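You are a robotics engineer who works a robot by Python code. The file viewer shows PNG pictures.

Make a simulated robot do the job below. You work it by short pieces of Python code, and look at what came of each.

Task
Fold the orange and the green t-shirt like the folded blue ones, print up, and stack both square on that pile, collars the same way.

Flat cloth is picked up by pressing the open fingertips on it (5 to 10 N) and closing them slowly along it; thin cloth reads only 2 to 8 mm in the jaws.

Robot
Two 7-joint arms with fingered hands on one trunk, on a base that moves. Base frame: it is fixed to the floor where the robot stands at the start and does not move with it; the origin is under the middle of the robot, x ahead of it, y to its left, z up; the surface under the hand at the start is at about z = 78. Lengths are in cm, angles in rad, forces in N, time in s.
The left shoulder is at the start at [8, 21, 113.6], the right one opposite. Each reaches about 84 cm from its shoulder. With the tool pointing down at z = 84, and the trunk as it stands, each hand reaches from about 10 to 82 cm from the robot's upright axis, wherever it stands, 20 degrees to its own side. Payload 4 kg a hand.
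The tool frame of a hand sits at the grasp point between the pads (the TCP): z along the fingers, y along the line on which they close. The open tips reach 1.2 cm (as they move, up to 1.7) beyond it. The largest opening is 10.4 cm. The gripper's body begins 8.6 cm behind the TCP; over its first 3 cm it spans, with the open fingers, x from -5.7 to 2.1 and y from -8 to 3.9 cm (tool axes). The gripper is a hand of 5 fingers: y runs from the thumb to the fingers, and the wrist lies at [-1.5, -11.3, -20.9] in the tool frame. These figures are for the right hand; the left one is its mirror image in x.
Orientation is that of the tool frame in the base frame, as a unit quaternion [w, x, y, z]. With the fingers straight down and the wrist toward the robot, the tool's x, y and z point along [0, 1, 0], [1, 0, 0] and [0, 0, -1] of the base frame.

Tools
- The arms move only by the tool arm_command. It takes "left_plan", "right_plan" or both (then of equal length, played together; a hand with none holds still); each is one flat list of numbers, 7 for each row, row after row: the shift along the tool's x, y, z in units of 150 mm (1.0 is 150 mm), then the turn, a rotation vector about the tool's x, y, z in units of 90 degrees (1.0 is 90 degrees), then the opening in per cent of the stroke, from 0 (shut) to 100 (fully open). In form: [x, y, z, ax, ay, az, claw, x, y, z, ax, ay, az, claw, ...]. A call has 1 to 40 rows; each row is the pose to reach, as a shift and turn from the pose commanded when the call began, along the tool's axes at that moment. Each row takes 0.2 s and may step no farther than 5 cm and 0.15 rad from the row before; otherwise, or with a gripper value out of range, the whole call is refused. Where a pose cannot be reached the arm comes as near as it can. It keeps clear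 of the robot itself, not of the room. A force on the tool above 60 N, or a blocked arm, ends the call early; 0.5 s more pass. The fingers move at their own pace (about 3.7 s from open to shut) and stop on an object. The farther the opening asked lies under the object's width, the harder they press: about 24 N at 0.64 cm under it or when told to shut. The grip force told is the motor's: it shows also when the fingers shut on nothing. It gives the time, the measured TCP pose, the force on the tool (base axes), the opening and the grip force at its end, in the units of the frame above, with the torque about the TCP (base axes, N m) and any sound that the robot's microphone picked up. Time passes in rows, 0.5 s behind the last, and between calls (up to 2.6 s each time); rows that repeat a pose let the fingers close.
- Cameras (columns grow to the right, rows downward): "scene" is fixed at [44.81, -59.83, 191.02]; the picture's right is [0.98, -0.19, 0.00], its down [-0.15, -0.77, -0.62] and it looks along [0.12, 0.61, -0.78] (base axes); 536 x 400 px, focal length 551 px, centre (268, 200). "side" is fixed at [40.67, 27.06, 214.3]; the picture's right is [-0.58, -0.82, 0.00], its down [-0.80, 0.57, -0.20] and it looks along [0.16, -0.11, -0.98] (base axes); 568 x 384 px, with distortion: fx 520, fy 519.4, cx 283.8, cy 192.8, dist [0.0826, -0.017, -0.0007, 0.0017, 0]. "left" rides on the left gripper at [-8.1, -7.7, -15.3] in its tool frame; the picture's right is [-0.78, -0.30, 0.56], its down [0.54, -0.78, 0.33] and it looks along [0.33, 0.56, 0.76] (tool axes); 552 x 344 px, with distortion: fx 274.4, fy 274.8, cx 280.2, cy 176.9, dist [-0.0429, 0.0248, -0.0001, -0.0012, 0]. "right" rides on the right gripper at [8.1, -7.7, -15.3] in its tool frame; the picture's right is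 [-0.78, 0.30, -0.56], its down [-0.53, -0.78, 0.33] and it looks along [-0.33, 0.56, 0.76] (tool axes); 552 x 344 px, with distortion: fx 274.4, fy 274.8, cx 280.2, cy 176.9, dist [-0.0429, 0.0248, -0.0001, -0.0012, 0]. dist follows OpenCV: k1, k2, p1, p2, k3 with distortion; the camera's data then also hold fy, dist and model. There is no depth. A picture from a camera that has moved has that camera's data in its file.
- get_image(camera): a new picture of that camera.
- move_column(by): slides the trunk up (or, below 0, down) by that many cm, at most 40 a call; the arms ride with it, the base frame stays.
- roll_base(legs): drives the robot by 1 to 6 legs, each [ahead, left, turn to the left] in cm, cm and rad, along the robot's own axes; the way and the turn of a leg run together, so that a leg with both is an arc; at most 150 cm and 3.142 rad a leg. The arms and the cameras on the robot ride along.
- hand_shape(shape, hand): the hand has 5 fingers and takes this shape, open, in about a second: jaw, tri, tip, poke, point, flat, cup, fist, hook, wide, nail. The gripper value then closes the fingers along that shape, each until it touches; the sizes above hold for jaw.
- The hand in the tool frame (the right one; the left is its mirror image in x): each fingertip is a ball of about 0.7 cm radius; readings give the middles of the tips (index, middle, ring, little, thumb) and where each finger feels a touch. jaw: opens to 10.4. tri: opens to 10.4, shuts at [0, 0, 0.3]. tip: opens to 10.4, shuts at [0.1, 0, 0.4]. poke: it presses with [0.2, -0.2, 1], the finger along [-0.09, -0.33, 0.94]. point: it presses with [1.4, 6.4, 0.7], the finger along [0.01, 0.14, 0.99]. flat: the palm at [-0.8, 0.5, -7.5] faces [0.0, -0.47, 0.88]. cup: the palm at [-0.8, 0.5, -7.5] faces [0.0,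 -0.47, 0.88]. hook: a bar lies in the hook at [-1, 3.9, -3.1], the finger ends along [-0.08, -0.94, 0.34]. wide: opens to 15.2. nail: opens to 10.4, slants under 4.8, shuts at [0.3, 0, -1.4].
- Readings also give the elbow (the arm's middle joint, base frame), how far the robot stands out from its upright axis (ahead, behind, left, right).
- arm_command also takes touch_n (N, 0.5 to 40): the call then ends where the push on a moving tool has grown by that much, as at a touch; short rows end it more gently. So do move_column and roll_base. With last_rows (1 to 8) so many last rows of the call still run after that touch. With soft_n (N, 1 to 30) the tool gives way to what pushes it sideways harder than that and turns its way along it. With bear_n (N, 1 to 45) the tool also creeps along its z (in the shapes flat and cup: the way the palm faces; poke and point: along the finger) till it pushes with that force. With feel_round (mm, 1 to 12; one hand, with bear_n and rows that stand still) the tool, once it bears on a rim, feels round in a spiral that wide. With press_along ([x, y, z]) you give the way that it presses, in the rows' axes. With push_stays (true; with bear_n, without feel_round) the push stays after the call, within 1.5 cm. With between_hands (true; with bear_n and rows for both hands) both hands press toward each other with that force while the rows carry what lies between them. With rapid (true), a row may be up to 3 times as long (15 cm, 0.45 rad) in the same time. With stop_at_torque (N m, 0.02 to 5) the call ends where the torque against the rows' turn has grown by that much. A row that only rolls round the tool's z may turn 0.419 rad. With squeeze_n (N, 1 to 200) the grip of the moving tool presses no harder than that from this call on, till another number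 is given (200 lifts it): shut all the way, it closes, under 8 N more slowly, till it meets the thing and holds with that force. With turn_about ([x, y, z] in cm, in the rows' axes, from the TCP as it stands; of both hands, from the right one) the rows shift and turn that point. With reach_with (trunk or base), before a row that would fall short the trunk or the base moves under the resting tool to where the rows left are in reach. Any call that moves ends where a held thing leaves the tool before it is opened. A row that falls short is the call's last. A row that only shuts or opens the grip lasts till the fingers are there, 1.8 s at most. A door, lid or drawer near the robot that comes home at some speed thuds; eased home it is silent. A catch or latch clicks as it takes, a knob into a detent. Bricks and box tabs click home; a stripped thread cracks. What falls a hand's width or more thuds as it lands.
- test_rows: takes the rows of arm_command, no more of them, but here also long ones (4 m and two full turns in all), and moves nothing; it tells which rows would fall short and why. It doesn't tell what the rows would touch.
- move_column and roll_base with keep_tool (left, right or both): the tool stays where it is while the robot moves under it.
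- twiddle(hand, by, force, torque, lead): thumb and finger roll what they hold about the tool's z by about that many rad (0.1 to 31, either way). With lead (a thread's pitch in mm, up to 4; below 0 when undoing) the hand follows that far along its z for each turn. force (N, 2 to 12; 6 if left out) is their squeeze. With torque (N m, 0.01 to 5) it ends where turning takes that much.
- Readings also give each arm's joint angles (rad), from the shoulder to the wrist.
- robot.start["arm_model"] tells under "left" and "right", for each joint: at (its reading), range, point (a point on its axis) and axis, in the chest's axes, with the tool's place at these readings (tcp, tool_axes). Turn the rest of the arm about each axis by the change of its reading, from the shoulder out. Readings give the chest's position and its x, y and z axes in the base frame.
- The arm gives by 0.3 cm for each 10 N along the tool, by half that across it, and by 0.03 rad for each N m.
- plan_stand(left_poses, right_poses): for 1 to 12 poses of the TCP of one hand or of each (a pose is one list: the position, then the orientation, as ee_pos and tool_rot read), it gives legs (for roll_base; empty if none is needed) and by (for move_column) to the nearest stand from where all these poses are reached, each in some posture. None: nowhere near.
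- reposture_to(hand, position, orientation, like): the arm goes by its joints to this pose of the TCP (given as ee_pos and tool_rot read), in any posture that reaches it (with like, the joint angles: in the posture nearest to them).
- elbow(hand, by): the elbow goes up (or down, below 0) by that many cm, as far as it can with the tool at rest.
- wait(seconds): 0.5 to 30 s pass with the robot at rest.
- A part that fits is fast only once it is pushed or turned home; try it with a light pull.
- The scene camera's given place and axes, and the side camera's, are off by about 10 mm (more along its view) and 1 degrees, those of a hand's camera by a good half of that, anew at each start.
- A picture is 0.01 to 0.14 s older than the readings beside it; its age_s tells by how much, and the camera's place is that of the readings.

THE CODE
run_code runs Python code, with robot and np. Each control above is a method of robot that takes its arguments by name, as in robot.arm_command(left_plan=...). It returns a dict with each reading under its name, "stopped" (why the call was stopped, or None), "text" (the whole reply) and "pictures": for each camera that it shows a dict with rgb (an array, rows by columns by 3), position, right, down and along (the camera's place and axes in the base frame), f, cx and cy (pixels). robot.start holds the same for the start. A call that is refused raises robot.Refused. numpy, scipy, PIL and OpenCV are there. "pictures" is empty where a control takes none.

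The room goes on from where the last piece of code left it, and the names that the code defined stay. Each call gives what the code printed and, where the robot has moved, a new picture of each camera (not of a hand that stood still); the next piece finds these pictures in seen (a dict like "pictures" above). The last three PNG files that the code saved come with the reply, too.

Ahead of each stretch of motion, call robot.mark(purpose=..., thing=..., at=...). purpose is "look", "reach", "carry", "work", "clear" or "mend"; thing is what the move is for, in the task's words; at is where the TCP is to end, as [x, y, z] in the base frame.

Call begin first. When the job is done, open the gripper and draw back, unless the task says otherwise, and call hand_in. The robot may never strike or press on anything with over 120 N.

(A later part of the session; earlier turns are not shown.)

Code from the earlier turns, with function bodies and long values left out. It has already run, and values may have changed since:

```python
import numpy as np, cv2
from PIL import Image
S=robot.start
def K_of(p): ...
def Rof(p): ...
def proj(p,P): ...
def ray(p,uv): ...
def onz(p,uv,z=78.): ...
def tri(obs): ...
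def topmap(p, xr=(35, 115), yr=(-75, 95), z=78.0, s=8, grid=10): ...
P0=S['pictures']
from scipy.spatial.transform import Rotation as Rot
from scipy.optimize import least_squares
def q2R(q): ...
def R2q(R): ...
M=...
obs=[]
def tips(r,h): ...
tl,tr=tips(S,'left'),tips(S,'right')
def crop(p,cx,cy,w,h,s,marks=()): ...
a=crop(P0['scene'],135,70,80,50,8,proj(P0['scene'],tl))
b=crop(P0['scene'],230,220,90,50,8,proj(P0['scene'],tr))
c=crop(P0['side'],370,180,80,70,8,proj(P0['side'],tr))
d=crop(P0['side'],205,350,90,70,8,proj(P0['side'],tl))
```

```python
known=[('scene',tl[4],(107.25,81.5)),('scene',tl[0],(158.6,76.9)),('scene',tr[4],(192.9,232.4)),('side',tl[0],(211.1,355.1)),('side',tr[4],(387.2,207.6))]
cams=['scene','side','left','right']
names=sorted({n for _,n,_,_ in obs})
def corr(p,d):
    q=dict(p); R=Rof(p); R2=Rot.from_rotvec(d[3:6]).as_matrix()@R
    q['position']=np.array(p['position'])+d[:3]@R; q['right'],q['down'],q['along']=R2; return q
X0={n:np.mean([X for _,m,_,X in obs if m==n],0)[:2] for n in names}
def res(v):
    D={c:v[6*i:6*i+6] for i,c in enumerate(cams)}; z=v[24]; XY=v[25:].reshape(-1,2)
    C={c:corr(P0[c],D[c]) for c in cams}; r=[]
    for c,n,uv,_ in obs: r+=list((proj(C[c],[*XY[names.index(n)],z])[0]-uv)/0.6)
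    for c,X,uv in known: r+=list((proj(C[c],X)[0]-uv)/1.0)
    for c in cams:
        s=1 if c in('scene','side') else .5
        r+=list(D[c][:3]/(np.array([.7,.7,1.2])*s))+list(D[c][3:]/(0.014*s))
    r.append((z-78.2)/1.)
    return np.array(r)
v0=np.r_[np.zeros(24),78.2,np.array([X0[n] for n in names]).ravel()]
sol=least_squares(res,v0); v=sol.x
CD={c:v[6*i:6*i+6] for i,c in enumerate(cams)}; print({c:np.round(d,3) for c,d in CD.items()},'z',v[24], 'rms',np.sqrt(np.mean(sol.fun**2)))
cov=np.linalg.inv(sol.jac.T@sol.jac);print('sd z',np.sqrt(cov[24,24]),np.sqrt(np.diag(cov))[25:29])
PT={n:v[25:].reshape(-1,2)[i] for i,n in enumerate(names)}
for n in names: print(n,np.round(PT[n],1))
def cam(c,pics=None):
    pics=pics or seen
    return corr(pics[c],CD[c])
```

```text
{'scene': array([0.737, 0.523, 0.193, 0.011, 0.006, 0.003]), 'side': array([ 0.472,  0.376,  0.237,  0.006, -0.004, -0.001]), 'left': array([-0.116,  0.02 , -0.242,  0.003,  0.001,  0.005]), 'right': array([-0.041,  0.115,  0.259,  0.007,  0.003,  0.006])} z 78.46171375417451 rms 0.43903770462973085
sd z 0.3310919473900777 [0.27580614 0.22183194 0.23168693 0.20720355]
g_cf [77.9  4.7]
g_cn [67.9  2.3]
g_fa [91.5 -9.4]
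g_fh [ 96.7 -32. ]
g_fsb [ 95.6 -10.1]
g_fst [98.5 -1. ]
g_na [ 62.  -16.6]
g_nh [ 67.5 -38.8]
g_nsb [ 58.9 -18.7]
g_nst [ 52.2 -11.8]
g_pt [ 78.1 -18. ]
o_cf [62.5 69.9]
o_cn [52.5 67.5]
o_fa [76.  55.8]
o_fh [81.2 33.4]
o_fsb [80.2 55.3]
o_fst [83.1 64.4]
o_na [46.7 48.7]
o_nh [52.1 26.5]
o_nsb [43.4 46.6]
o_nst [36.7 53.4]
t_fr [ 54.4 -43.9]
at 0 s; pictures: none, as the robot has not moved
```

```python
TH=np.radians(13.2); RT=Rot.from_rotvec([0,0,TH]).as_matrix(); ZT=78.3
def T2B(p): return np.asarray(p,float)@RT.T
def B2T(p): return np.asarray(p,float)@RT
def tmap(p,ur=(35,112),vr=(-62,66),z=None,s=11,grid=5):
    z=ZT if z is None else z
    H=int((ur[1]-ur[0])*s);W=int((vr[1]-vr[0])*s)
    us=ur[1]-(np.arange(H)+.5)/s; vs=vr[1]-(np.arange(W)+.5)/s
    U,V=np.meshgrid(us,vs,indexing='ij')
    uv=proj(p,T2B(np.c_[U.ravel(),V.ravel(),np.full(U.size,z)])).astype(np.float32)
    im=np.ascontiguousarray(cv2.remap(p['rgb'],uv[:,0].reshape(H,W),uv[:,1].reshape(H,W),cv2.INTER_CUBIC))
    if grid:
        ov=im.copy()
        for x in range(int(np.ceil(ur[0]/grid)*grid),int(ur[1])+1,grid):
            r=int((ur[1]-x)*s);cv2.line(ov,(0,r),(W,r),(255,255,0),1)
        for y in range(int(np.ceil(vr[0]/grid)*grid),int(vr[1])+1,grid):
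            c=int((vr[1]-y)*s);cv2.line(ov,(c,0),(c,H),(255,255,0),1)
        im=cv2.addWeighted(im,.78,ov,.22,0)
        for x in range(int(np.ceil(ur[0]/grid)*grid),int(ur[1])+1,grid):
            cv2.putText(im,str(x),(2,int((ur[1]-x)*s)-2),0,.45,(255,255,0),1)
        for y in range(int(np.ceil(vr[0]/grid)*grid),int(vr[1])+1,grid):
            cv2.putText(im,str(y),(int((vr[1]-y)*s)+2,12),0,.45,(255,255,0),1)
    return im
def save(a,n): Image.fromarray(a).save(n+'.png')
for n in names: print(n,np.round(B2T([*PT[n],0])[:2],1))
C0={c:cam(c,P0) for c in cams}
def sc(x,y): return (257+x/7-.5,168+y/7-.5)
def sd(x,y): return (191+(x-770)/7-.5,128+y/7-.5)
def rb(x,y): return (x/3-.5,y/3-.5)
def lf(x,y): return (340+x/9-.5,y/9-.5)
for n,o in dict(collarL=[('scene',sc(535,105)),('side',sd(852,303)),('right',rb(383,63))],collarR=[('scene',sc(700,262)),('side',sd(980,100)),('right',rb(550,128))],
   shR=[('scene',sc(733,375)),('side',sd(1085,42)),('right',rb(612,182))],botR=[('scene',sc(322,598)),('side',sd(1455,280)),('right',rb(574,418))],
   botL=[('side',sd(1255,630)),('right',rb(236,330)),('left',lf(850,352))],botL0=[('side',sd(1243,662)),('right',rb(209,349)),('left',lf(840,485))],botR0=[('scene',sc(287,622)),('side',sd(1465,325)),('right',rb(543,445))],
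   shL=[('scene',sc(440,72)),('side',sd(845,385)),('right',rb(305,60)),('left',lf(143,240))],
   printL=[('scene',sc(268,283)),('side',sd(1168,455)),('right',rb(362,255)),('left',lf(705,108))],printR=[('scene',sc(388,410)),('side',sd(1260,297)),('right',rb(503,295))]).items():
    X,e=tri([(C0[c],uv) for c,uv in o]); print(n,np.round(B2T(X),1),[list(i) for i in e])
save(tmap(C0['side']),'a'); save(tmap(C0['scene']),'b')
```

```text
g_cf [ 76.9 -13.2]
g_cn [ 66.7 -13.3]
g_fa [ 86.9 -30.1]
g_fh [ 86.9 -53.2]
g_fsb [ 90.8 -31.6]
g_fst [ 95.7 -23.5]
g_na [ 56.6 -30.3]
g_nh [ 56.9 -53.2]
g_nsb [ 53.  -31.7]
g_nst [ 48.1 -23.4]
g_pt [ 71.9 -35.4]
o_cf [76.8 53.7]
o_cn [66.6 53.7]
o_fa [86.8 37. ]
o_fh [86.7 14. ]
o_fsb [90.7 35.5]
o_fst [95.6 43.7]
o_na [56.5 36.7]
o_nh [56.7 13.9]
o_nsb [52.9 35.5]
o_nst [48.  43.6]
t_fr [ 43.  -55.2]
collarL [81.8  7.1 81.4] [[np.float64(0.1), np.float64(0.1)], [np.float64(0.0), np.float64(0.1)], [np.float64(0.1), np.float64(-0.1)]]
collarR [83.5 -1.9 81.7] [[np.float64(-0.2), np.float64(0.1)], [np.float64(-0.1), np.float64(-0.2)], [np.float64(-0.1), np.float64(-0.1)]]
shR [82.3 -6.3 81.3] [[np.float64(-0.4), np.float64(-0.2)], [np.float64(-0.2), np.float64(-0.7)], [np.float64(-0.3), np.float64(0.4)]]
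botR [65.5 -8.7 80.9] [[np.float64(0.3), np.float64(0.0)], [np.float64(0.3), np.float64(-0.0)], [np.float64(-0.5), np.float64(-0.2)]]
botL [62.5  6.5 81.5] [[np.float64(-1.3), np.float64(0.2)], [np.float64(-0.0), np.float64(0.4)], [np.float64(1.9), np.float64(-0.9)]]
botL0 [62.2  7.5 79.2] [[np.float64(-1.0), np.float64(0.3)], [np.float64(0.3), np.float64(0.5)], [np.float64(1.2), np.float64(-0.7)]]
botR0 [64.5 -7.9 78.8] [[np.float64(-0.4), np.float64(0.4)], [np.float64(-0.1), np.float64(-0.0)], [np.float64(0.2), np.float64(-0.6)]]
shL [79.6 10.  81. ] [[np.float64(0.8), np.float64(0.5)], [np.float64(-0.2), np.float64(2.2)], [np.float64(1.4), np.float64(0.3)], [np.float64(-0.3), np.float64(-1.1)]]
printL [69.1  3.6 81.6] [[np.float64(-0.3), np.float64(0.0)], [np.float64(-0.4), np.float64(-0.2)], [np.float64(0.3), np.float64(-0.1)], [np.float64(0.4), np.float64(0.1)]]
printR [70.5 -3.1 81.7] [[np.float64(-0.3), np.float64(0.1)], [np.float64(-0.3), np.float64(-0.0)], [np.float64(0.4), np.float64(0.1)]]
at 0 s; pictures: a.png, b.png
```

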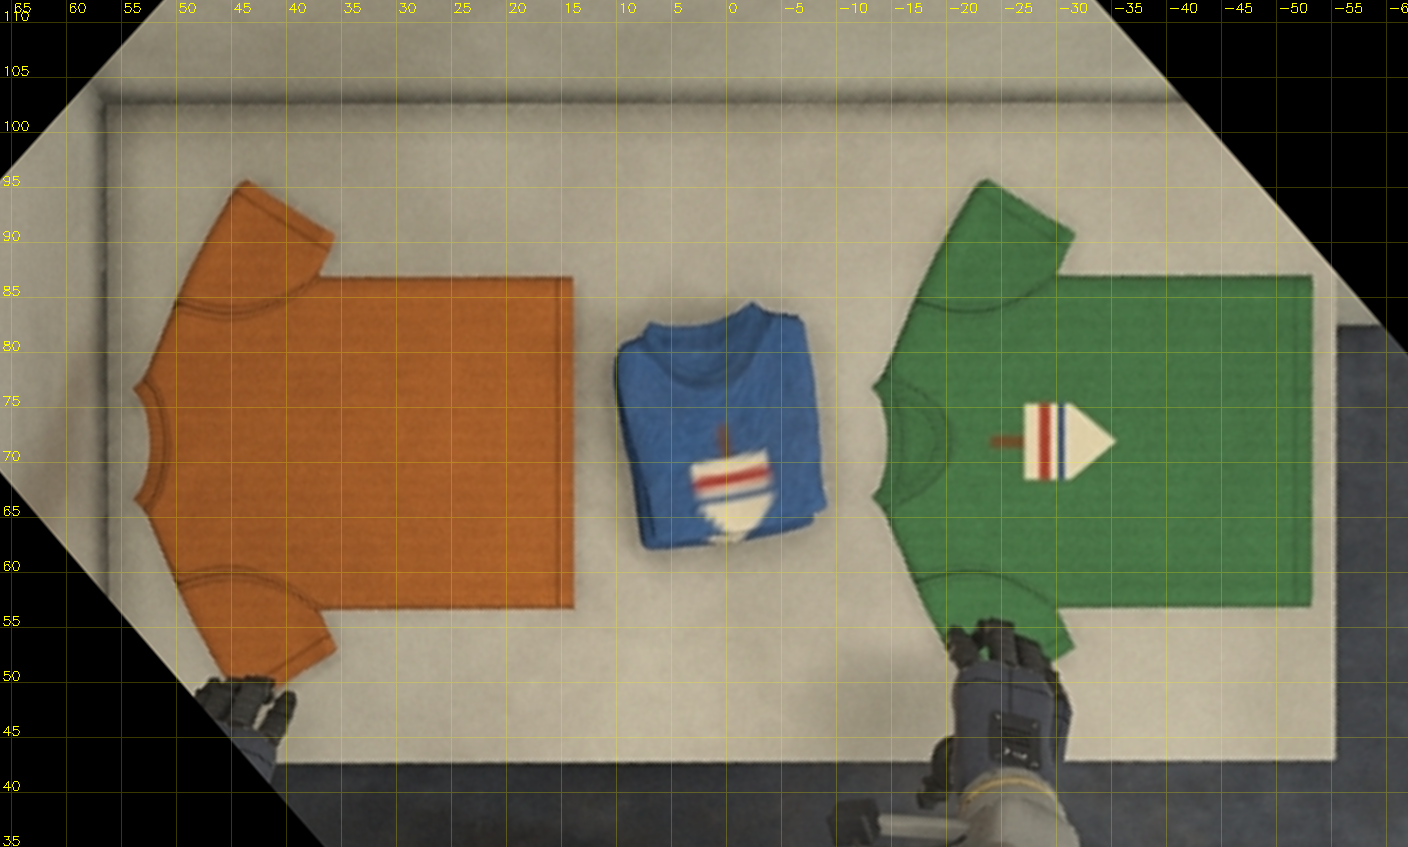

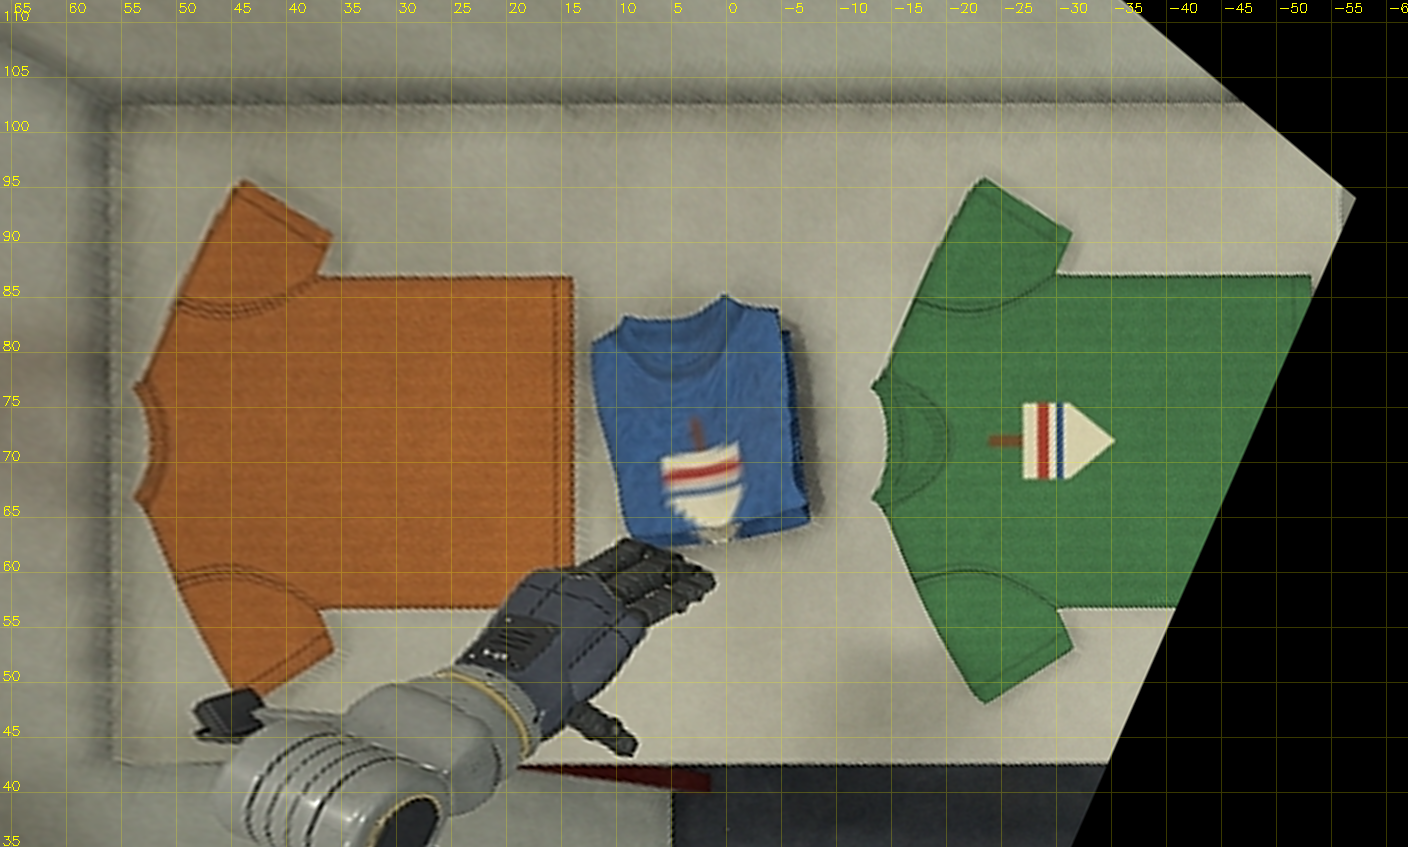

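```python
b3=lambda x,y:(x/3-.5,y/3-.5)
print('left wall foot',np.round(B2T(onz(C0['scene'],[b3(262,857),b3(546,760)],0)),1))
print('door frame foot',np.round(B2T(onz(C0['scene'],[b3(245,945),b3(287,935),b3(80,997)],0)),1))
print('leg foot',np.round(B2T(onz(C0['scene'],[b3(558,787),b3(580,783)],0)),1))
print('back wall foot',np.round(B2T(onz(C0['side'],[b3(1070,30),b3(1088,2)],0)),1))
for a,b in [((352,985),(1160,808)),((255,992),(1030,900)),((497,1085),(1265,815))]:
    X,e=tri([(C0['scene'],b3(*a)),(C0['side'],b3(*b))]);print(np.round(X,1),e)
for z in (20,25,30): print(z,np.round(onz(C0['side'],[b3(1160,808),b3(1022,897),b3(995,1060)],z),1).tolist())
im=Image.fromarray(P0['left']['rgb']); im.resize((im.width*3,im.height*3),Image.LANCZOS).save('left_big.png')
AM=S['arm_model']
def fk(h,q):
    m=AM[h];R=np.eye(3);t=np.zeros(3);pts=[];axs=[]
    for i in range(7):
        p=R@np.array(m['point'][i])+t;a=R@np.array(m['axis'][i]);a/=np.linalg.norm(a);pts.append(p);axs.append(a)
        Ri=Rot.from_rotvec(a*(q[i]-m['at'][i])).as_matrix();R=Ri@R;t=Ri@(t-p)+p
    return R@np.array(m['tcp'])+t,R@np.array(m['tool_axes']).T,np.array(pts),np.array(axs)
for h in('left','right'):
    p,R,pts,axs=fk(h,np.zeros(7));print(h,np.round(p,1),np.round(pts,1).tolist(),np.round(axs,2).tolist())
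print(S['text'])
```

```text
left wall foot [[ 7.6 56.5  0. ]
 [46.2 55.8  0. ]]
door frame foot [[  2.9  44.9   0. ]
 [  8.1  44.2   0. ]
 [-17.2  46.1   0. ]]
leg foot [[46.3 51.1  0. ]
 [49.2 50.5  0. ]]
back wall foot [[ 103.1  -98.3    0. ]
 [ 104.  -103.5    0. ]]
[25.4 -0.5 73.9] [array([18.7, -5.4]), array([12.4, 11.1])]
[19.3 10.1 58.6] [array([ 37.4, -15.1]), array([28.1, 20.8])]
[26.9 -8.1 67.7] [array([-16.7,   2.3]), array([ -9. , -11.1])]
20 [[25.5, -9.7, 20.0], [26.6, 10.4, 20.0], [13.4, 24.4, 20.0]]
25 [[25.9, -8.8, 25.0], [27.0, 10.9, 25.0], [14.1, 24.4, 25.0]]
30 [[26.2, -7.9, 30.0], [27.3, 11.3, 30.0], [14.8, 24.5, 30.0]]
left [  4.4  19.4 -83.5] [[7.8, 20.8, 7.1], [7.8, 20.8, 0.1], [7.8, 20.8, -8.9], [5.9, 20.8, -29.9], [7.9, 20.9, -39.5], [7.9, 20.9, -59.9], [7.9, 20.9, -66.9]] [[-0.0, -0.0, 1.0], [-0.0, -1.0, -0.0], [-0.0, -0.0, 1.0], [-0.0, -1.0, -0.0], [-0.0, -0.0, 1.0], [-0.0, -1.0, -0.0], [-0.0, -0.0, 1.0]]
right [  4.4 -19.6 -83.6] [[7.8, -21.2, 7.0], [7.8, -21.2, -0.0], [7.8, -21.2, -9.0], [5.9, -21.2, -30.0], [7.9, -21.1, -39.6], [7.9, -21.1, -60.0], [7.9, -21.1, -67.0]] [[0.0, 0.0, -1.0], [0.0, -1.0, -0.0], [0.0, 0.0, -1.0], [0.0, -1.0, -0.0], [0.0, 0.0, -1.0], [0.0, -1.0, -0.0], [0.0, 0.0, -1.0]]
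time_s: 0.0
left_ee_pos: [32.65, 45.76, 106.12]
left_tool_rot: [0.0, 0.707, 0.707, -0.001]
left_wrist_force: [0.0, 0.0, 0.0]
left_wrist_torque: [0.0, 0.0, 0.0]
left_opening: 10.37
left_finger_force: 0.0
left_shape: jaw
left_fingertips: [[-0.64, 5.77, 0.3], [1.07, 5.91, 0.43], [2.81, 5.98, 0.02], [4.24, 5.72, -1.92], [-0.02, -5.88, 0.26]]
left_joint angles: [1.637, 1.223, -0.606, 1.88, 1.424, -1.922, -0.019]
left_elbow: [5.0, 48.5, 101.8]
right_ee_pos: [47.99, -1.21, 107.1]
right_tool_rot: [0.001, 0.707, 0.707, -0.002]
right_wrist_force: [0.0, 0.0, 0.0]
right_wrist_torque: [0.0, 0.0, 0.0]
right_opening: 10.37
right_finger_force: 0.1
right_shape: jaw
right_fingertips: [[0.63, 5.83, 0.32], [-1.12, 5.92, 0.39], [-2.78, 5.88, 0.0], [-4.29, 5.72, -1.89], [-0.07, -5.87, 0.18]]
right_joint angles: [-1.208, 1.408, 0.822, 1.695, -1.236, -1.714, -0.278]
right_elbow: [17.1, 7.0, 107.4]
trunk travel left (down, up): [-51.1, 32.9]
robot x, y, heading: [-0.04, -0.01, -0.003]
stands out: [56.0, 27.0, 55.0, 29.0]
chest position: [0.19, 0.23, 113.56]
chest axes: [[1.0, -0.0001, -0.0017], [0.0001, 1.0, -0.002], [0.0017, 0.002, 1.0]]
at 0 s; pictures: left_big.png
```

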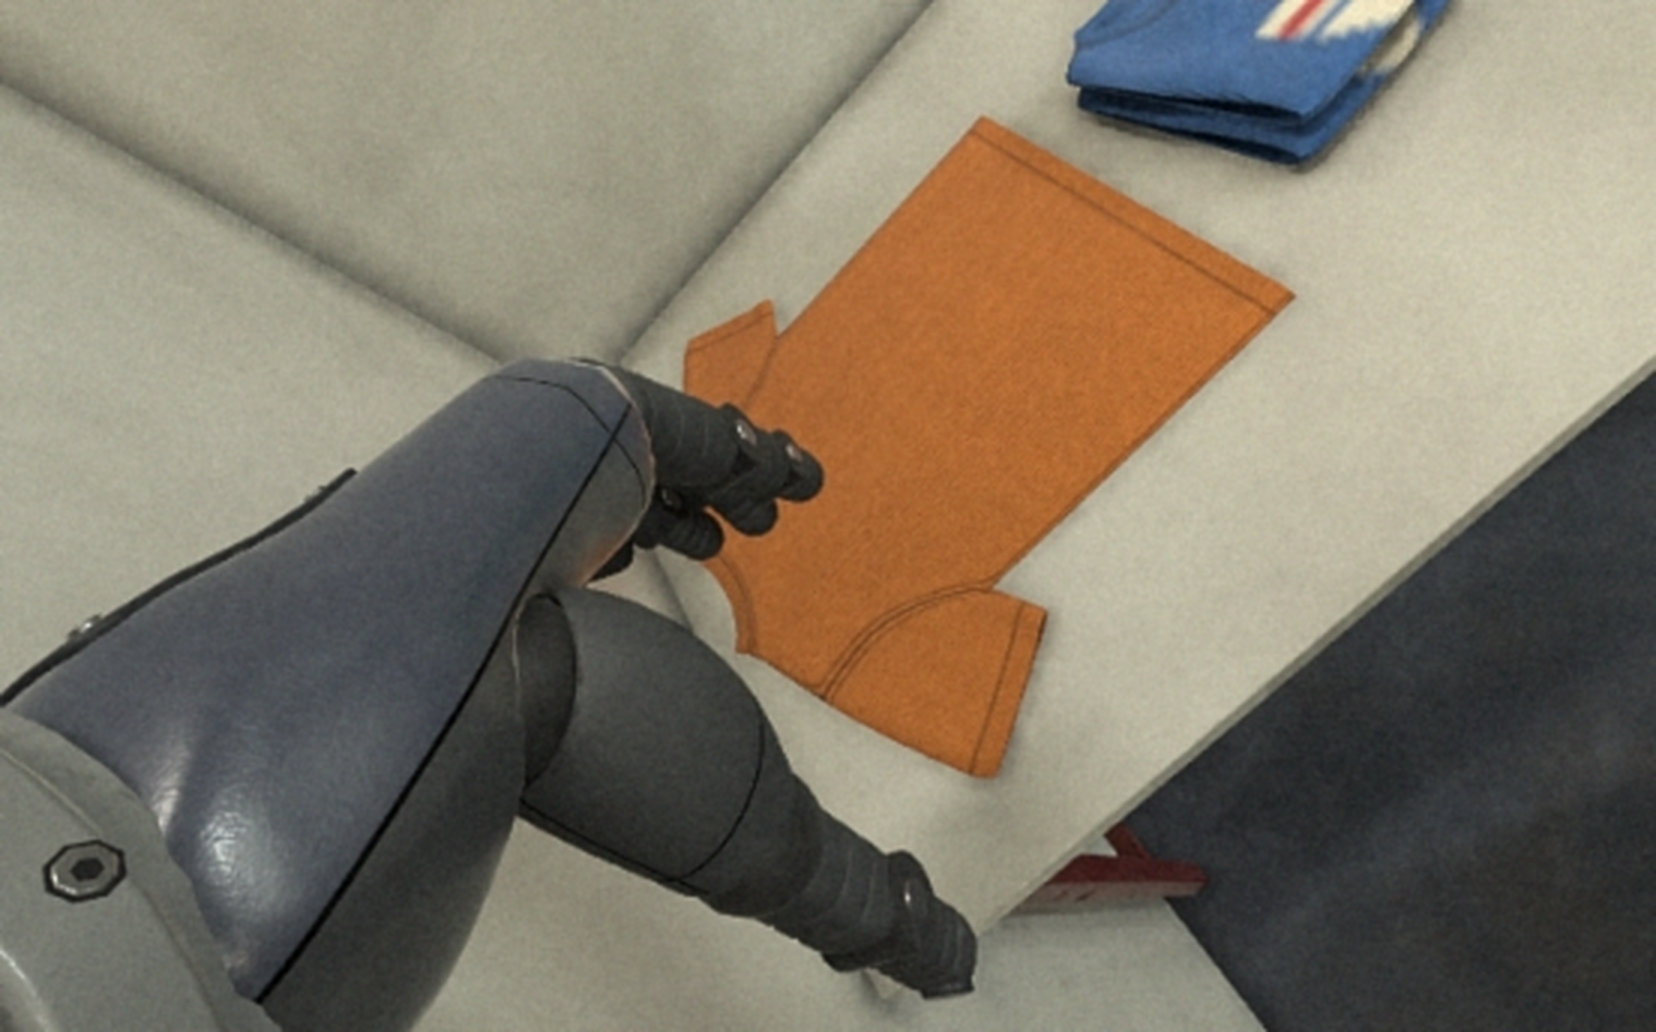

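```python
# height of the white piece at the left wall
v_=ray(C0['scene'],[b3(57,512)])[0]; f=onz(C0['scene'],[b3(287,935)],0)[0]; p=C0['scene']['position']
t=np.dot(f[:2]-p[:2],v_[:2])/np.dot(v_[:2],v_[:2]); print('white piece top',np.round(B2T(p+t*v_),1))
RD=np.array([[0,1,0],[1,0,0],[0,0,-1.]]).T
def Rz(a): return Rot.from_rotvec([0,0,np.radians(a)]).as_matrix()
def ori(head=0,pitch=0,roll=0):
    # table frame: heading (deg, left +), pitch>0: fingers point ahead, roll>0: fingers point to the left
    return RT@Rz(head)@Rot.from_rotvec([0,-np.radians(pitch),0]).as_matrix()@Rot.from_rotvec([np.radians(roll),0,0]).as_matrix()@RD
def chest_of(u,v,head,z): return T2B([u,v,z]),RT@Rz(head)
def ik(h,p,R,chest,q0,it=60,push=0.0):
    cp,cR=chest; pt=cR.T@(p-cp); Rt=cR.T@R; q=np.array(q0,float); lim=np.array(AM[h]['range'])
    for _ in range(it):
        pp,RR,pts,axs=fk(h,q)
        e=np.r_[(pt-pp)/30,Rot.from_matrix(Rt@RR.T).as_rotvec()]
        if np.linalg.norm(e)<1e-3: break
        J=np.r_[np.cross(axs,pp-pts).T/30,axs.T]
        w=np.ones(7)
        for k in range(3):
            Jw=J*w; dq=w*(Jw.T@np.linalg.solve(Jw@Jw.T+1e-3*np.eye(6),e))
            bad=((q+dq>lim[:,1]-.02)&(dq>0))|((q+dq<lim[:,0]+.02)&(dq<0))
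            if not (bad&(w==1)).any(): break
            w[bad]=.05
        dq*=min(1,.4/np.abs(dq).max()); q=np.clip(q+dq,lim[:,0]+.01,lim[:,1]-.01)
    pp,RR,pts,axs=fk(h,q)
    return q,np.linalg.norm(e),B2T(pts@cR.T+cp)
def sols(h,p,R,chest,n=40,seed=0):
    rg=np.random.default_rng(seed);lim=np.array(AM[h]['range']);out=[]
    for i in range(n):
        q,e,pts=ik(h,p,R,chest,lim[:,0]+rg.random(7)*(lim[:,1]-lim[:,0]),40)
        if e<3e-3: out.append((np.min(np.minimum(q-lim[:,0],lim[:,1]-q)),q,pts[3]))
    return sorted(out,key=lambda a:-a[0])
def rows_for(r,h,poses):
    p0=np.array(r[h+'_ee_pos']);R0=q2R(r[h+'_tool_rot']);out=[]
    for p,R,o in poses:
        out+=list(R0.T@(np.array(p)-p0)/15)+list(Rot.from_matrix(R0.T@R).as_rotvec()/(np.pi/2))+[float(o)]
    return [float(x) for x in out]
t=robot.test_rows(left_plan=rows_for(S,'left',[(T2B([52,42,84]),ori(0),50)]),right_plan=rows_for(S,'right',[(T2B([58,16,84]),ori(0),50)]))
print(t)
print(robot.plan_stand(left_poses=[list(T2B([52,42,79]))+R2q(ori(0)),list(T2B([92,42,79]))+R2q(ori(0))],right_poses=[list(T2B([58,16,79]))+R2q(ori(0)),list(T2B([85,16,79]))+R2q(ori(0))]))
```

```text
white piece top [ 8.3 44.2 81.2]
{'stopped': None, 'text': 'every row is in reach\nleft fingertips at the last pose, as now bent (base frame): [[46.7, 53.4, 83.8], [46.5, 55.1, 83.7], [46.2, 56.8, 84.1], [45.5, 58.2, 86.0], [35.2, 51.3, 83.9]]\nright fingertips at the last pose, as now bent (base frame): [[58.2, 30.7, 83.8], [58.7, 29.1, 83.7], [59.1, 27.4, 84.1], [59.2, 25.9, 86.0], [47.0, 27.4, 83.9]]', 'every row is in reach': '', 'left fingertips at the last pose, as now bent (base frame)': [[46.7, 53.4, 83.8], [46.5, 55.1, 83.7], [46.2, 56.8, 84.1], [45.5, 58.2, 86.0], [35.2, 51.3, 83.9]], 'right fingertips at the last pose, as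 now bent (base frame)': [[58.2, 30.7, 83.8], [58.7, 29.1, 83.7], [59.1, 27.4, 84.1], [59.2, 25.9, 86.0], [47.0, 27.4, 83.9]], 'pictures': {}}
{'stopped': None, 'text': 'legs: [[30.0, 15.0, 0.0]]\nby: -10.0', 'legs': [[30.0, 15.0, 0.0]], 'by': -10.0, 'pictures': {}}
at 0 s; pictures: scene, side
```

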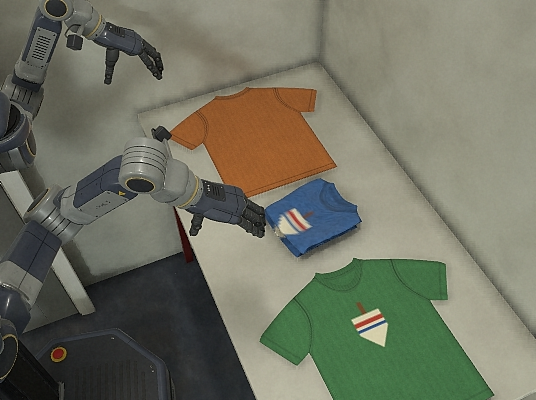

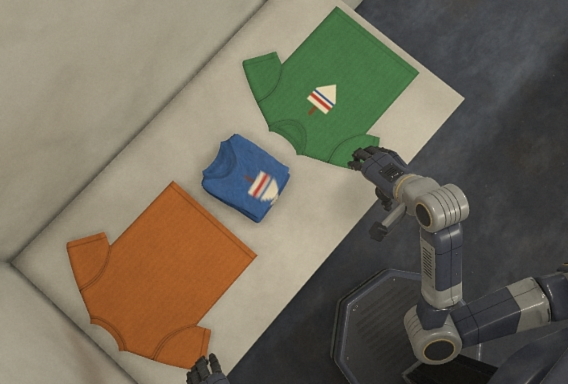

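```python
np.set_printoptions(precision=2,suppress=True,linewidth=200)
def show(h,p,R,ch,n=30):
    s=sols(h,T2B(p),R,ch,n)
    print(h,p,len(s))
    last=[]
    for m,q,e in s:
        if all(np.linalg.norm(q-l)>.7 for l in last): last.append(q); print('   m%.2f'%m,q,e.round(0))
        if len(last)>4: break
for st in [(8,12,0,125),(22,14,0,122)]:
    ch=chest_of(*st);print(st)
    for h,p in [('left',[52,42,79]),('right',[58,16,79]),('left',[91,41,79]),('right',[85,16,79])]:
        show(h,p,ori(0),ch,20)
```

```text
(8, 12, 0, 125)
left [52, 42, 79] 15
   m0.88 [ 0.31 -0.02  0.09  1.69  0.28 -1.07 -0.46] [13. 32. 95.]
   m0.58 [-1.29 -0.39  1.33  1.69  0.39 -0.94 -0.03] [11. 44. 97.]
   m0.58 [-0.8   0.79  1.99  1.69 -0.08 -1.16 -1.36] [ 30.  16. 105.]
   m0.36 [ 1.37  1.14 -2.21  1.69  0.34 -0.61  1.07] [ 20.  60. 114.]
   m0.31 [-0.51  1.19  2.25  1.69 -0.28 -1.07 -1.87] [ 40.  18. 115.]
right [58, 16, 79] 14
   m0.93 [-0.9   0.39  0.36  1.25 -0.51 -1.08  0.65] [21. -1. 97.]
   m0.80 [ 0.01  0.56 -1.08  1.25 -0.08 -1.21  1.1 ] [ 31. -11.  99.]
   m0.43 [-0.02  1.26 -2.13  1.25  0.63 -1.01  1.86] [ 45. -10. 117.]
   m0.18 [ 0.06  1.09 -1.91  1.25 -2.68  1.1  -1.46] [ 43. -13. 112.]
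   m0.15 [ 1.72 -0.74 -1.71  1.25 -0.88 -0.8   0.23] [ 17.  11. 103.]
left [91, 41, 79] 0
right [85, 16, 79] 0
(22, 14, 0, 122)
left [52, 42, 79] 11
   m0.46 [ 1.15 -0.53 -0.28  2.11  0.39 -1.22 -1.  ] [22. 20. 97.]
   m0.46 [ 0.05 -0.56  0.37  2.11  0.45 -0.99 -0.44] [12. 33. 98.]
   m0.17 [ 0.04 -0.56  0.37  2.11 -2.69  0.98  2.71] [12. 33. 98.]
   m0.08 [-0.94  0.92  2.49  2.11  0.13 -1.42 -1.76] [ 43.  14. 105.]
   m0.04 [-0.67 -0.82  0.64  2.11 -2.79  0.78 -2.96] [ 11.  48. 103.]
right [58, 16, 79] 13
   m0.81 [ 0.83 -0.3  -1.49  1.76 -0.68 -1.2   0.66] [22. -2. 93.]
   m0.64 [-0.43  0.02 -0.49  1.76 -0.5  -1.37  0.92] [29. -9. 92.]
   m0.43 [ 0.86 -0.4  -1.44  1.76  2.41  1.13 -2.57] [21.  1. 94.]
   m0.40 [ 0.05  1.21 -2.16  1.76  0.45 -1.41  2.14] [ 58. -10. 112.]
   m0.24 [ 1.38 -0.02 -2.28  1.76  2.63  1.36 -2.24] [29. -8. 92.]
left [91, 41, 79] 15
   m0.66 [-0.04  0.85  0.54  0.69 -0.16 -0.86 -0.4 ] [ 51.  33. 101.]
   m0.66 [ 0.53  1.14 -1.61  0.69  1.09 -0.6   0.36] [ 52.  50. 110.]
   m0.66 [-0.2   1.25  1.91  0.69 -1.05 -0.61 -0.92] [ 58.  27. 113.]
   m0.48 [-0.18  1.31  2.08  0.69  1.95  0.55  2.17] [ 58.  28. 115.]
   m0.32 [ 0.47  1.34 -2.17  0.69 -1.56  0.4  -2.68] [ 55.  49. 116.]
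right [85, 16, 79] 14
   m0.77 [-0.51  0.74  0.11  0.8  -0.38 -0.97  0.53] [46.  2. 99.]
   m0.77 [-0.03  1.01 -1.35  0.8   0.44 -0.96  1.08] [ 55.  -8. 106.]
   m0.58 [-0.86  1.28  1.99  0.8  -1.67 -0.43  0.04] [ 47.  16. 114.]
   m0.47 [-0.08  1.32 -2.09  0.8   0.99 -0.75  1.4 ] [ 59.  -7. 116.]
   m0.34 [-0.11  1.37 -2.22  0.8  -2.04  0.7  -1.7 ] [ 59.  -5. 117.]
at 0 s; pictures: none, as the robot has not moved
```

```python
def st(r):
    print('stopped:',r['stopped'],'t',r['time_s'])
    for h in('left','right'):
        R=RT.T@q2R(r[h+'_tool_rot'])@RD.T; e=Rot.from_matrix(R).as_euler('ZYX',degrees=True)
        print(h,B2T(r[h+'_ee_pos']),'head/pitch/roll',np.array([e[0],-e[1],e[2]]).round(1),'open',r[h+'_opening'],'grip',r[h+'_finger_force'],'F',B2T(r[h+'_wrist_force']).round(1),'elbow',B2T(r[h+'_elbow']).round(0),'q',np.array(r[h+'_joint angles']))
    b=r['robot x, y, heading'];print('base',B2T([b[0],b[1],0])[:2],round(np.degrees(b[2]-TH),1),'chest z',r['chest position'][2])
ch=chest_of(22,14,0,123.6)
qL,e1,pl=ik('left',T2B([52,42,91]),ori(0),ch,[0.05,-0.45,0.37,2.11,0.45,-1.2,-0.44])
qR,e2,pr=ik('right',T2B([58.5,17,91]),ori(0),ch,[-0.3,0.1,-0.6,1.8,-0.5,-1.5,0.9])
print(qL,e1,pl[3],qR,e2,pr[3])
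ch0=(np.array([0,0,123.6]),np.eye(3))
for h,q in(('left',qL),('right',qR)):
    qa=np.array(S[h+'_joint angles'])
    for s in np.linspace(0,1,6):
        p,R,pts,_=fk(h,qa+(q-qa)*s); print(h,B2T(p+ch0[0]).round(0),B2T(pts[3]+ch0[0]).round(0),B2T(pts[5]+ch0[0]).round(0))
robot.mark(purpose='reach',thing='orange t-shirt',at=list(T2B([52,42,79.5])))
r=robot.move_column(by=10); 
r=robot.reposture_to(hand='left',position=[30,28,91],orientation=R2q(RD),like=[float(x) for x in qL]); st(r)
r=robot.reposture_to(hand='right',position=[36.5,3,91],orientation=R2q(RD),like=[float(x) for x in qR]); st(r)
print(r['stands out'])
```

```text
[ 0.08 -0.38  0.48  2.39  0.46 -1.45 -0.39] 1.2524663122541135e-05 [17.14 32.9  96.47] [-0.37  0.26 -0.63  1.93 -0.39 -1.76  0.86] 2.110364547396586e-06 [35.98 -6.04 94.18]
left [ 42.  37. 116.] [ 16.  46. 112.] [ 31.  41. 137.]
left [ 48.  29. 115.] [ 22.  39. 104.] [ 33.  38. 132.]
left [ 50.  23. 112.] [23. 29. 98.] [ 34.  34. 125.]
left [ 49.  18. 105.] [18. 21. 94.] [ 33.  30. 119.]
left [43. 17. 97.] [ 9. 17. 94.] [ 29.  26. 114.]
left [36. 20. 91.] [-0. 20. 96.] [ 25.  24. 112.]
right [ 46. -12. 117.] [ 18.   3. 117.] [ 35. -11. 138.]
right [ 48. -15. 119.] [ 21.  -2. 111.] [ 34. -10. 137.]
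right [ 50. -14. 117.] [ 21.  -8. 105.] [ 33.  -8. 132.]
right [ 49. -12. 110.] [ 19. -14. 100.] [ 32.  -6. 126.]
right [ 45.  -9. 101.] [ 15. -19.  96.] [ 29.  -5. 118.]
right [36. -5. 91.] [  9. -23.  94.] [ 25.  -4. 112.]
stopped: None t 6.2
left [35.61 20.41 91.  ] head/pitch/roll [-13.4  -0.2  -0. ] open 10.37 grip 0.1 F [0.2 0.1 0.8] elbow [-1. 20. 97.] q [ 0.09 -0.4   0.47  2.41  0.45 -1.45 -0.39]
right [ 46.46 -12.13 117.09] head/pitch/roll [-13.2  -0.2  -0.2] open 10.37 grip 0.1 F [-1.1 -0.7  1. ] elbow [ 18.   3. 117.] q [-1.21  1.41  0.82  1.69 -1.24 -1.71 -0.27]
base [-0.04 -0.  ] -13.4 chest z 123.64
stopped: None t 9.7
left [35.6  20.37 91.  ] head/pitch/roll [-13.4  -0.2  -0. ] open 10.37 grip 0.0 F [-0.2  0.5  0.8] elbow [-1. 20. 97.] q [ 0.09 -0.39  0.47  2.41  0.45 -1.45 -0.39]
right [36.28 -5.43 91.01] head/pitch/roll [-13.2  -0.1  -0.2] open 10.37 grip 0.1 F [-1.1  1.2  0.9] elbow [  9. -23.  94.] q [-0.38  0.25 -0.62  1.94 -0.4  -1.76  0.85]
base [-0.04 -0.  ] -13.4 chest z 123.6
[44.0, 27.0, 34.0, 29.0]
at 10 s; pictures: scene, right, left, side
```

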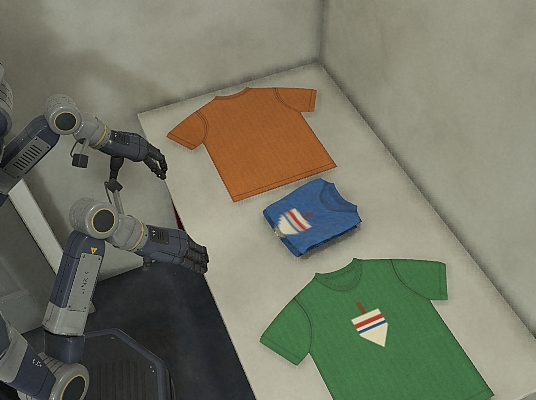

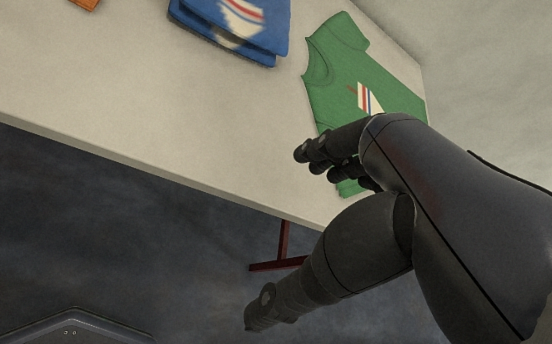

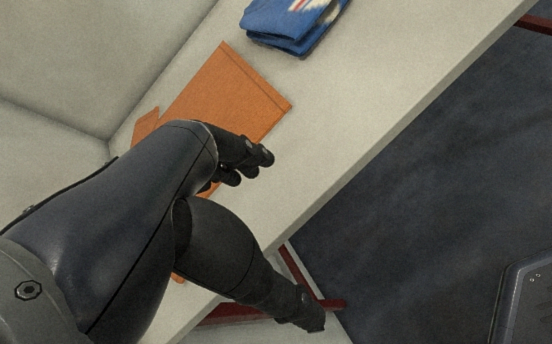

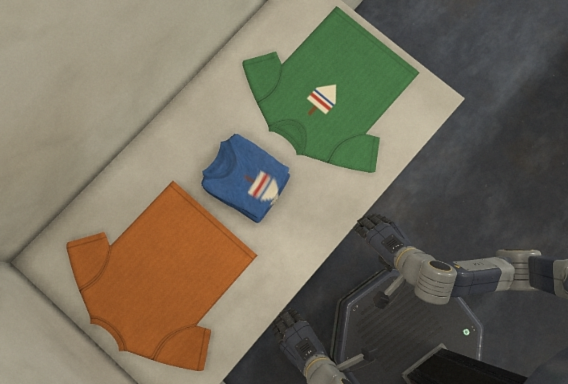

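```python
P1=dict(seen); r1=r
def leg_to(r,u,v,head):
    b=r['robot x, y, heading']; d=T2B([u,v,0])-np.array([b[0],b[1],0]); dth=TH+np.radians(head)-b[2]
    l=Rot.from_rotvec([0,0,-(b[2]+dth/2)]).as_matrix()@d/np.sinc(dth/2/np.pi)
    return [float(l[0]),float(l[1]),float(dth)]
L=leg_to(r,22,14,0);print(L)
r=robot.roll_base(legs=[L]); st(r); print(r['text'])
```

```text
[20.307336443924157, 16.50902433019231, 0.2333834612632515]
stopped: None t 12.0
left [52.   42.18 90.94] head/pitch/roll [ 0.1 -0.2  0. ] open 10.37 grip 0.1 F [-0.  -0.5  0. ] elbow [17. 33. 97.] q [ 0.09 -0.39  0.47  2.4   0.45 -1.45 -0.39]
right [58.67 17.29 90.98] head/pitch/roll [ 0.4 -0.  -0.2] open 10.37 grip 0.1 F [ 0.2 -1.7 -2. ] elbow [36. -6. 94.] q [-0.38  0.25 -0.62  1.94 -0.4  -1.76  0.85]
base [22.06 14.16] 0.3 chest z 123.6
time_s: 12.0
left_ee_pos: [40.99, 52.94, 90.94]
left_tool_rot: [-0.001, 0.62, 0.784, -0.001]
left_wrist_force: [0.1, -0.5, 0.0]
left_wrist_torque: [0.0, 0.06, 0.07]
left_opening: 10.37
left_finger_force: 0.1
left_shape: jaw
left_fingertips: [[-0.64, 5.77, 0.3], [1.07, 5.91, 0.43], [2.81, 5.98, 0.02], [4.24, 5.72, -1.92], [-0.02, -5.88, 0.26]]
left_joint angles: [0.087, -0.393, 0.466, 2.405, 0.452, -1.45, -0.389]
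left_elbow: [9.0, 35.9, 96.6]
right_ee_pos: [53.17, 30.23, 90.98]
right_tool_rot: [0.001, 0.618, 0.786, -0.001]
right_wrist_force: [0.6, -1.6, -2.0]
right_wrist_torque: [0.28, -0.02, 0.08]
right_opening: 10.37
right_finger_force: 0.1
right_shape: jaw
right_fingertips: [[0.63, 5.83, 0.32], [-1.12, 5.92, 0.39], [-2.78, 5.88, 0.0], [-4.29, 5.72, -1.89], [-0.07, -5.87, 0.18]]
right_joint angles: [-0.377, 0.25, -0.62, 1.943, -0.4, -1.761, 0.853]
right_elbow: [36.4, 2.5, 94.1]
trunk travel left (down, up): [-61.1, 22.9]
robot x, y, heading: [18.24, 18.82, 0.236]
stands out: [44.0, 27.0, 34.0, 29.0]
chest position: [18.48, 18.85, 123.6]
chest axes: [[0.9723, 0.2339, -0.0018], [-0.2339, 0.9723, -0.0012], [0.0014, 0.0016, 1.0]]
at 12 s; pictures: scene, right, left, side
```

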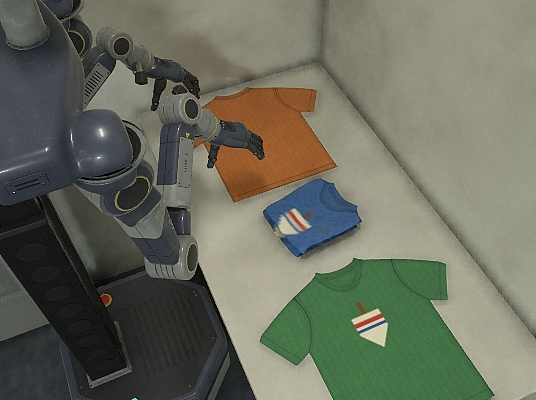

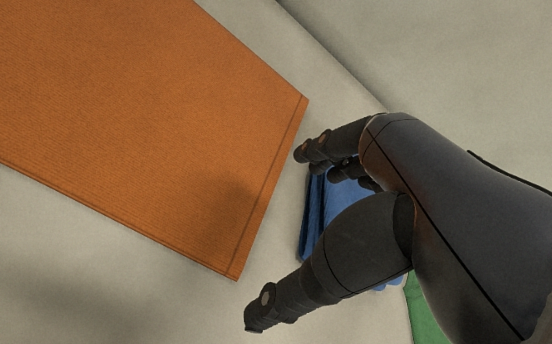

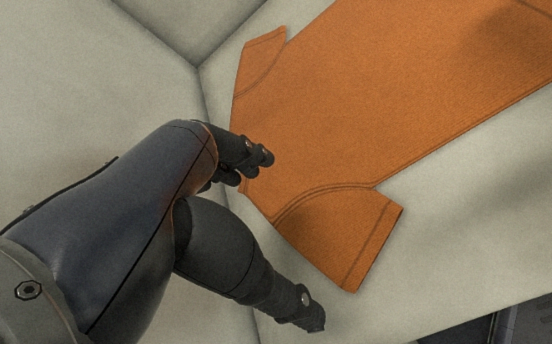

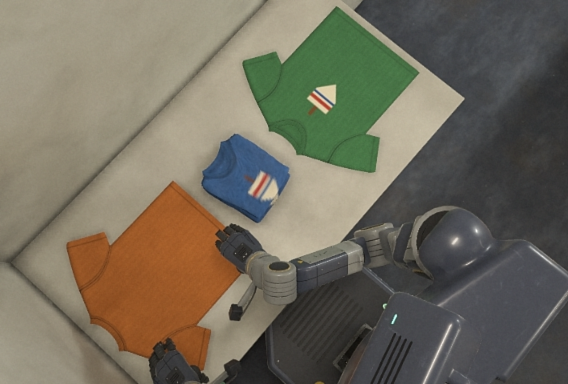

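```python
P2=dict(seen)
a=tmap(cam('left'),ur=(42,72),vr=(28,58),s=24,z=78.4);b=tmap(cam('right'),ur=(48,78),vr=(5,35),s=24,z=78.4)
save(np.hstack([a,b]),'a')
save(np.hstack([crop(seen['left'],340,220,180,160,4),crop(seen['right'],240,220,180,160,4)]),'b')
```

```text
origin 250 140 scale 4
origin 150 140 scale 4
at 12 s; pictures: a.png, b.png
```

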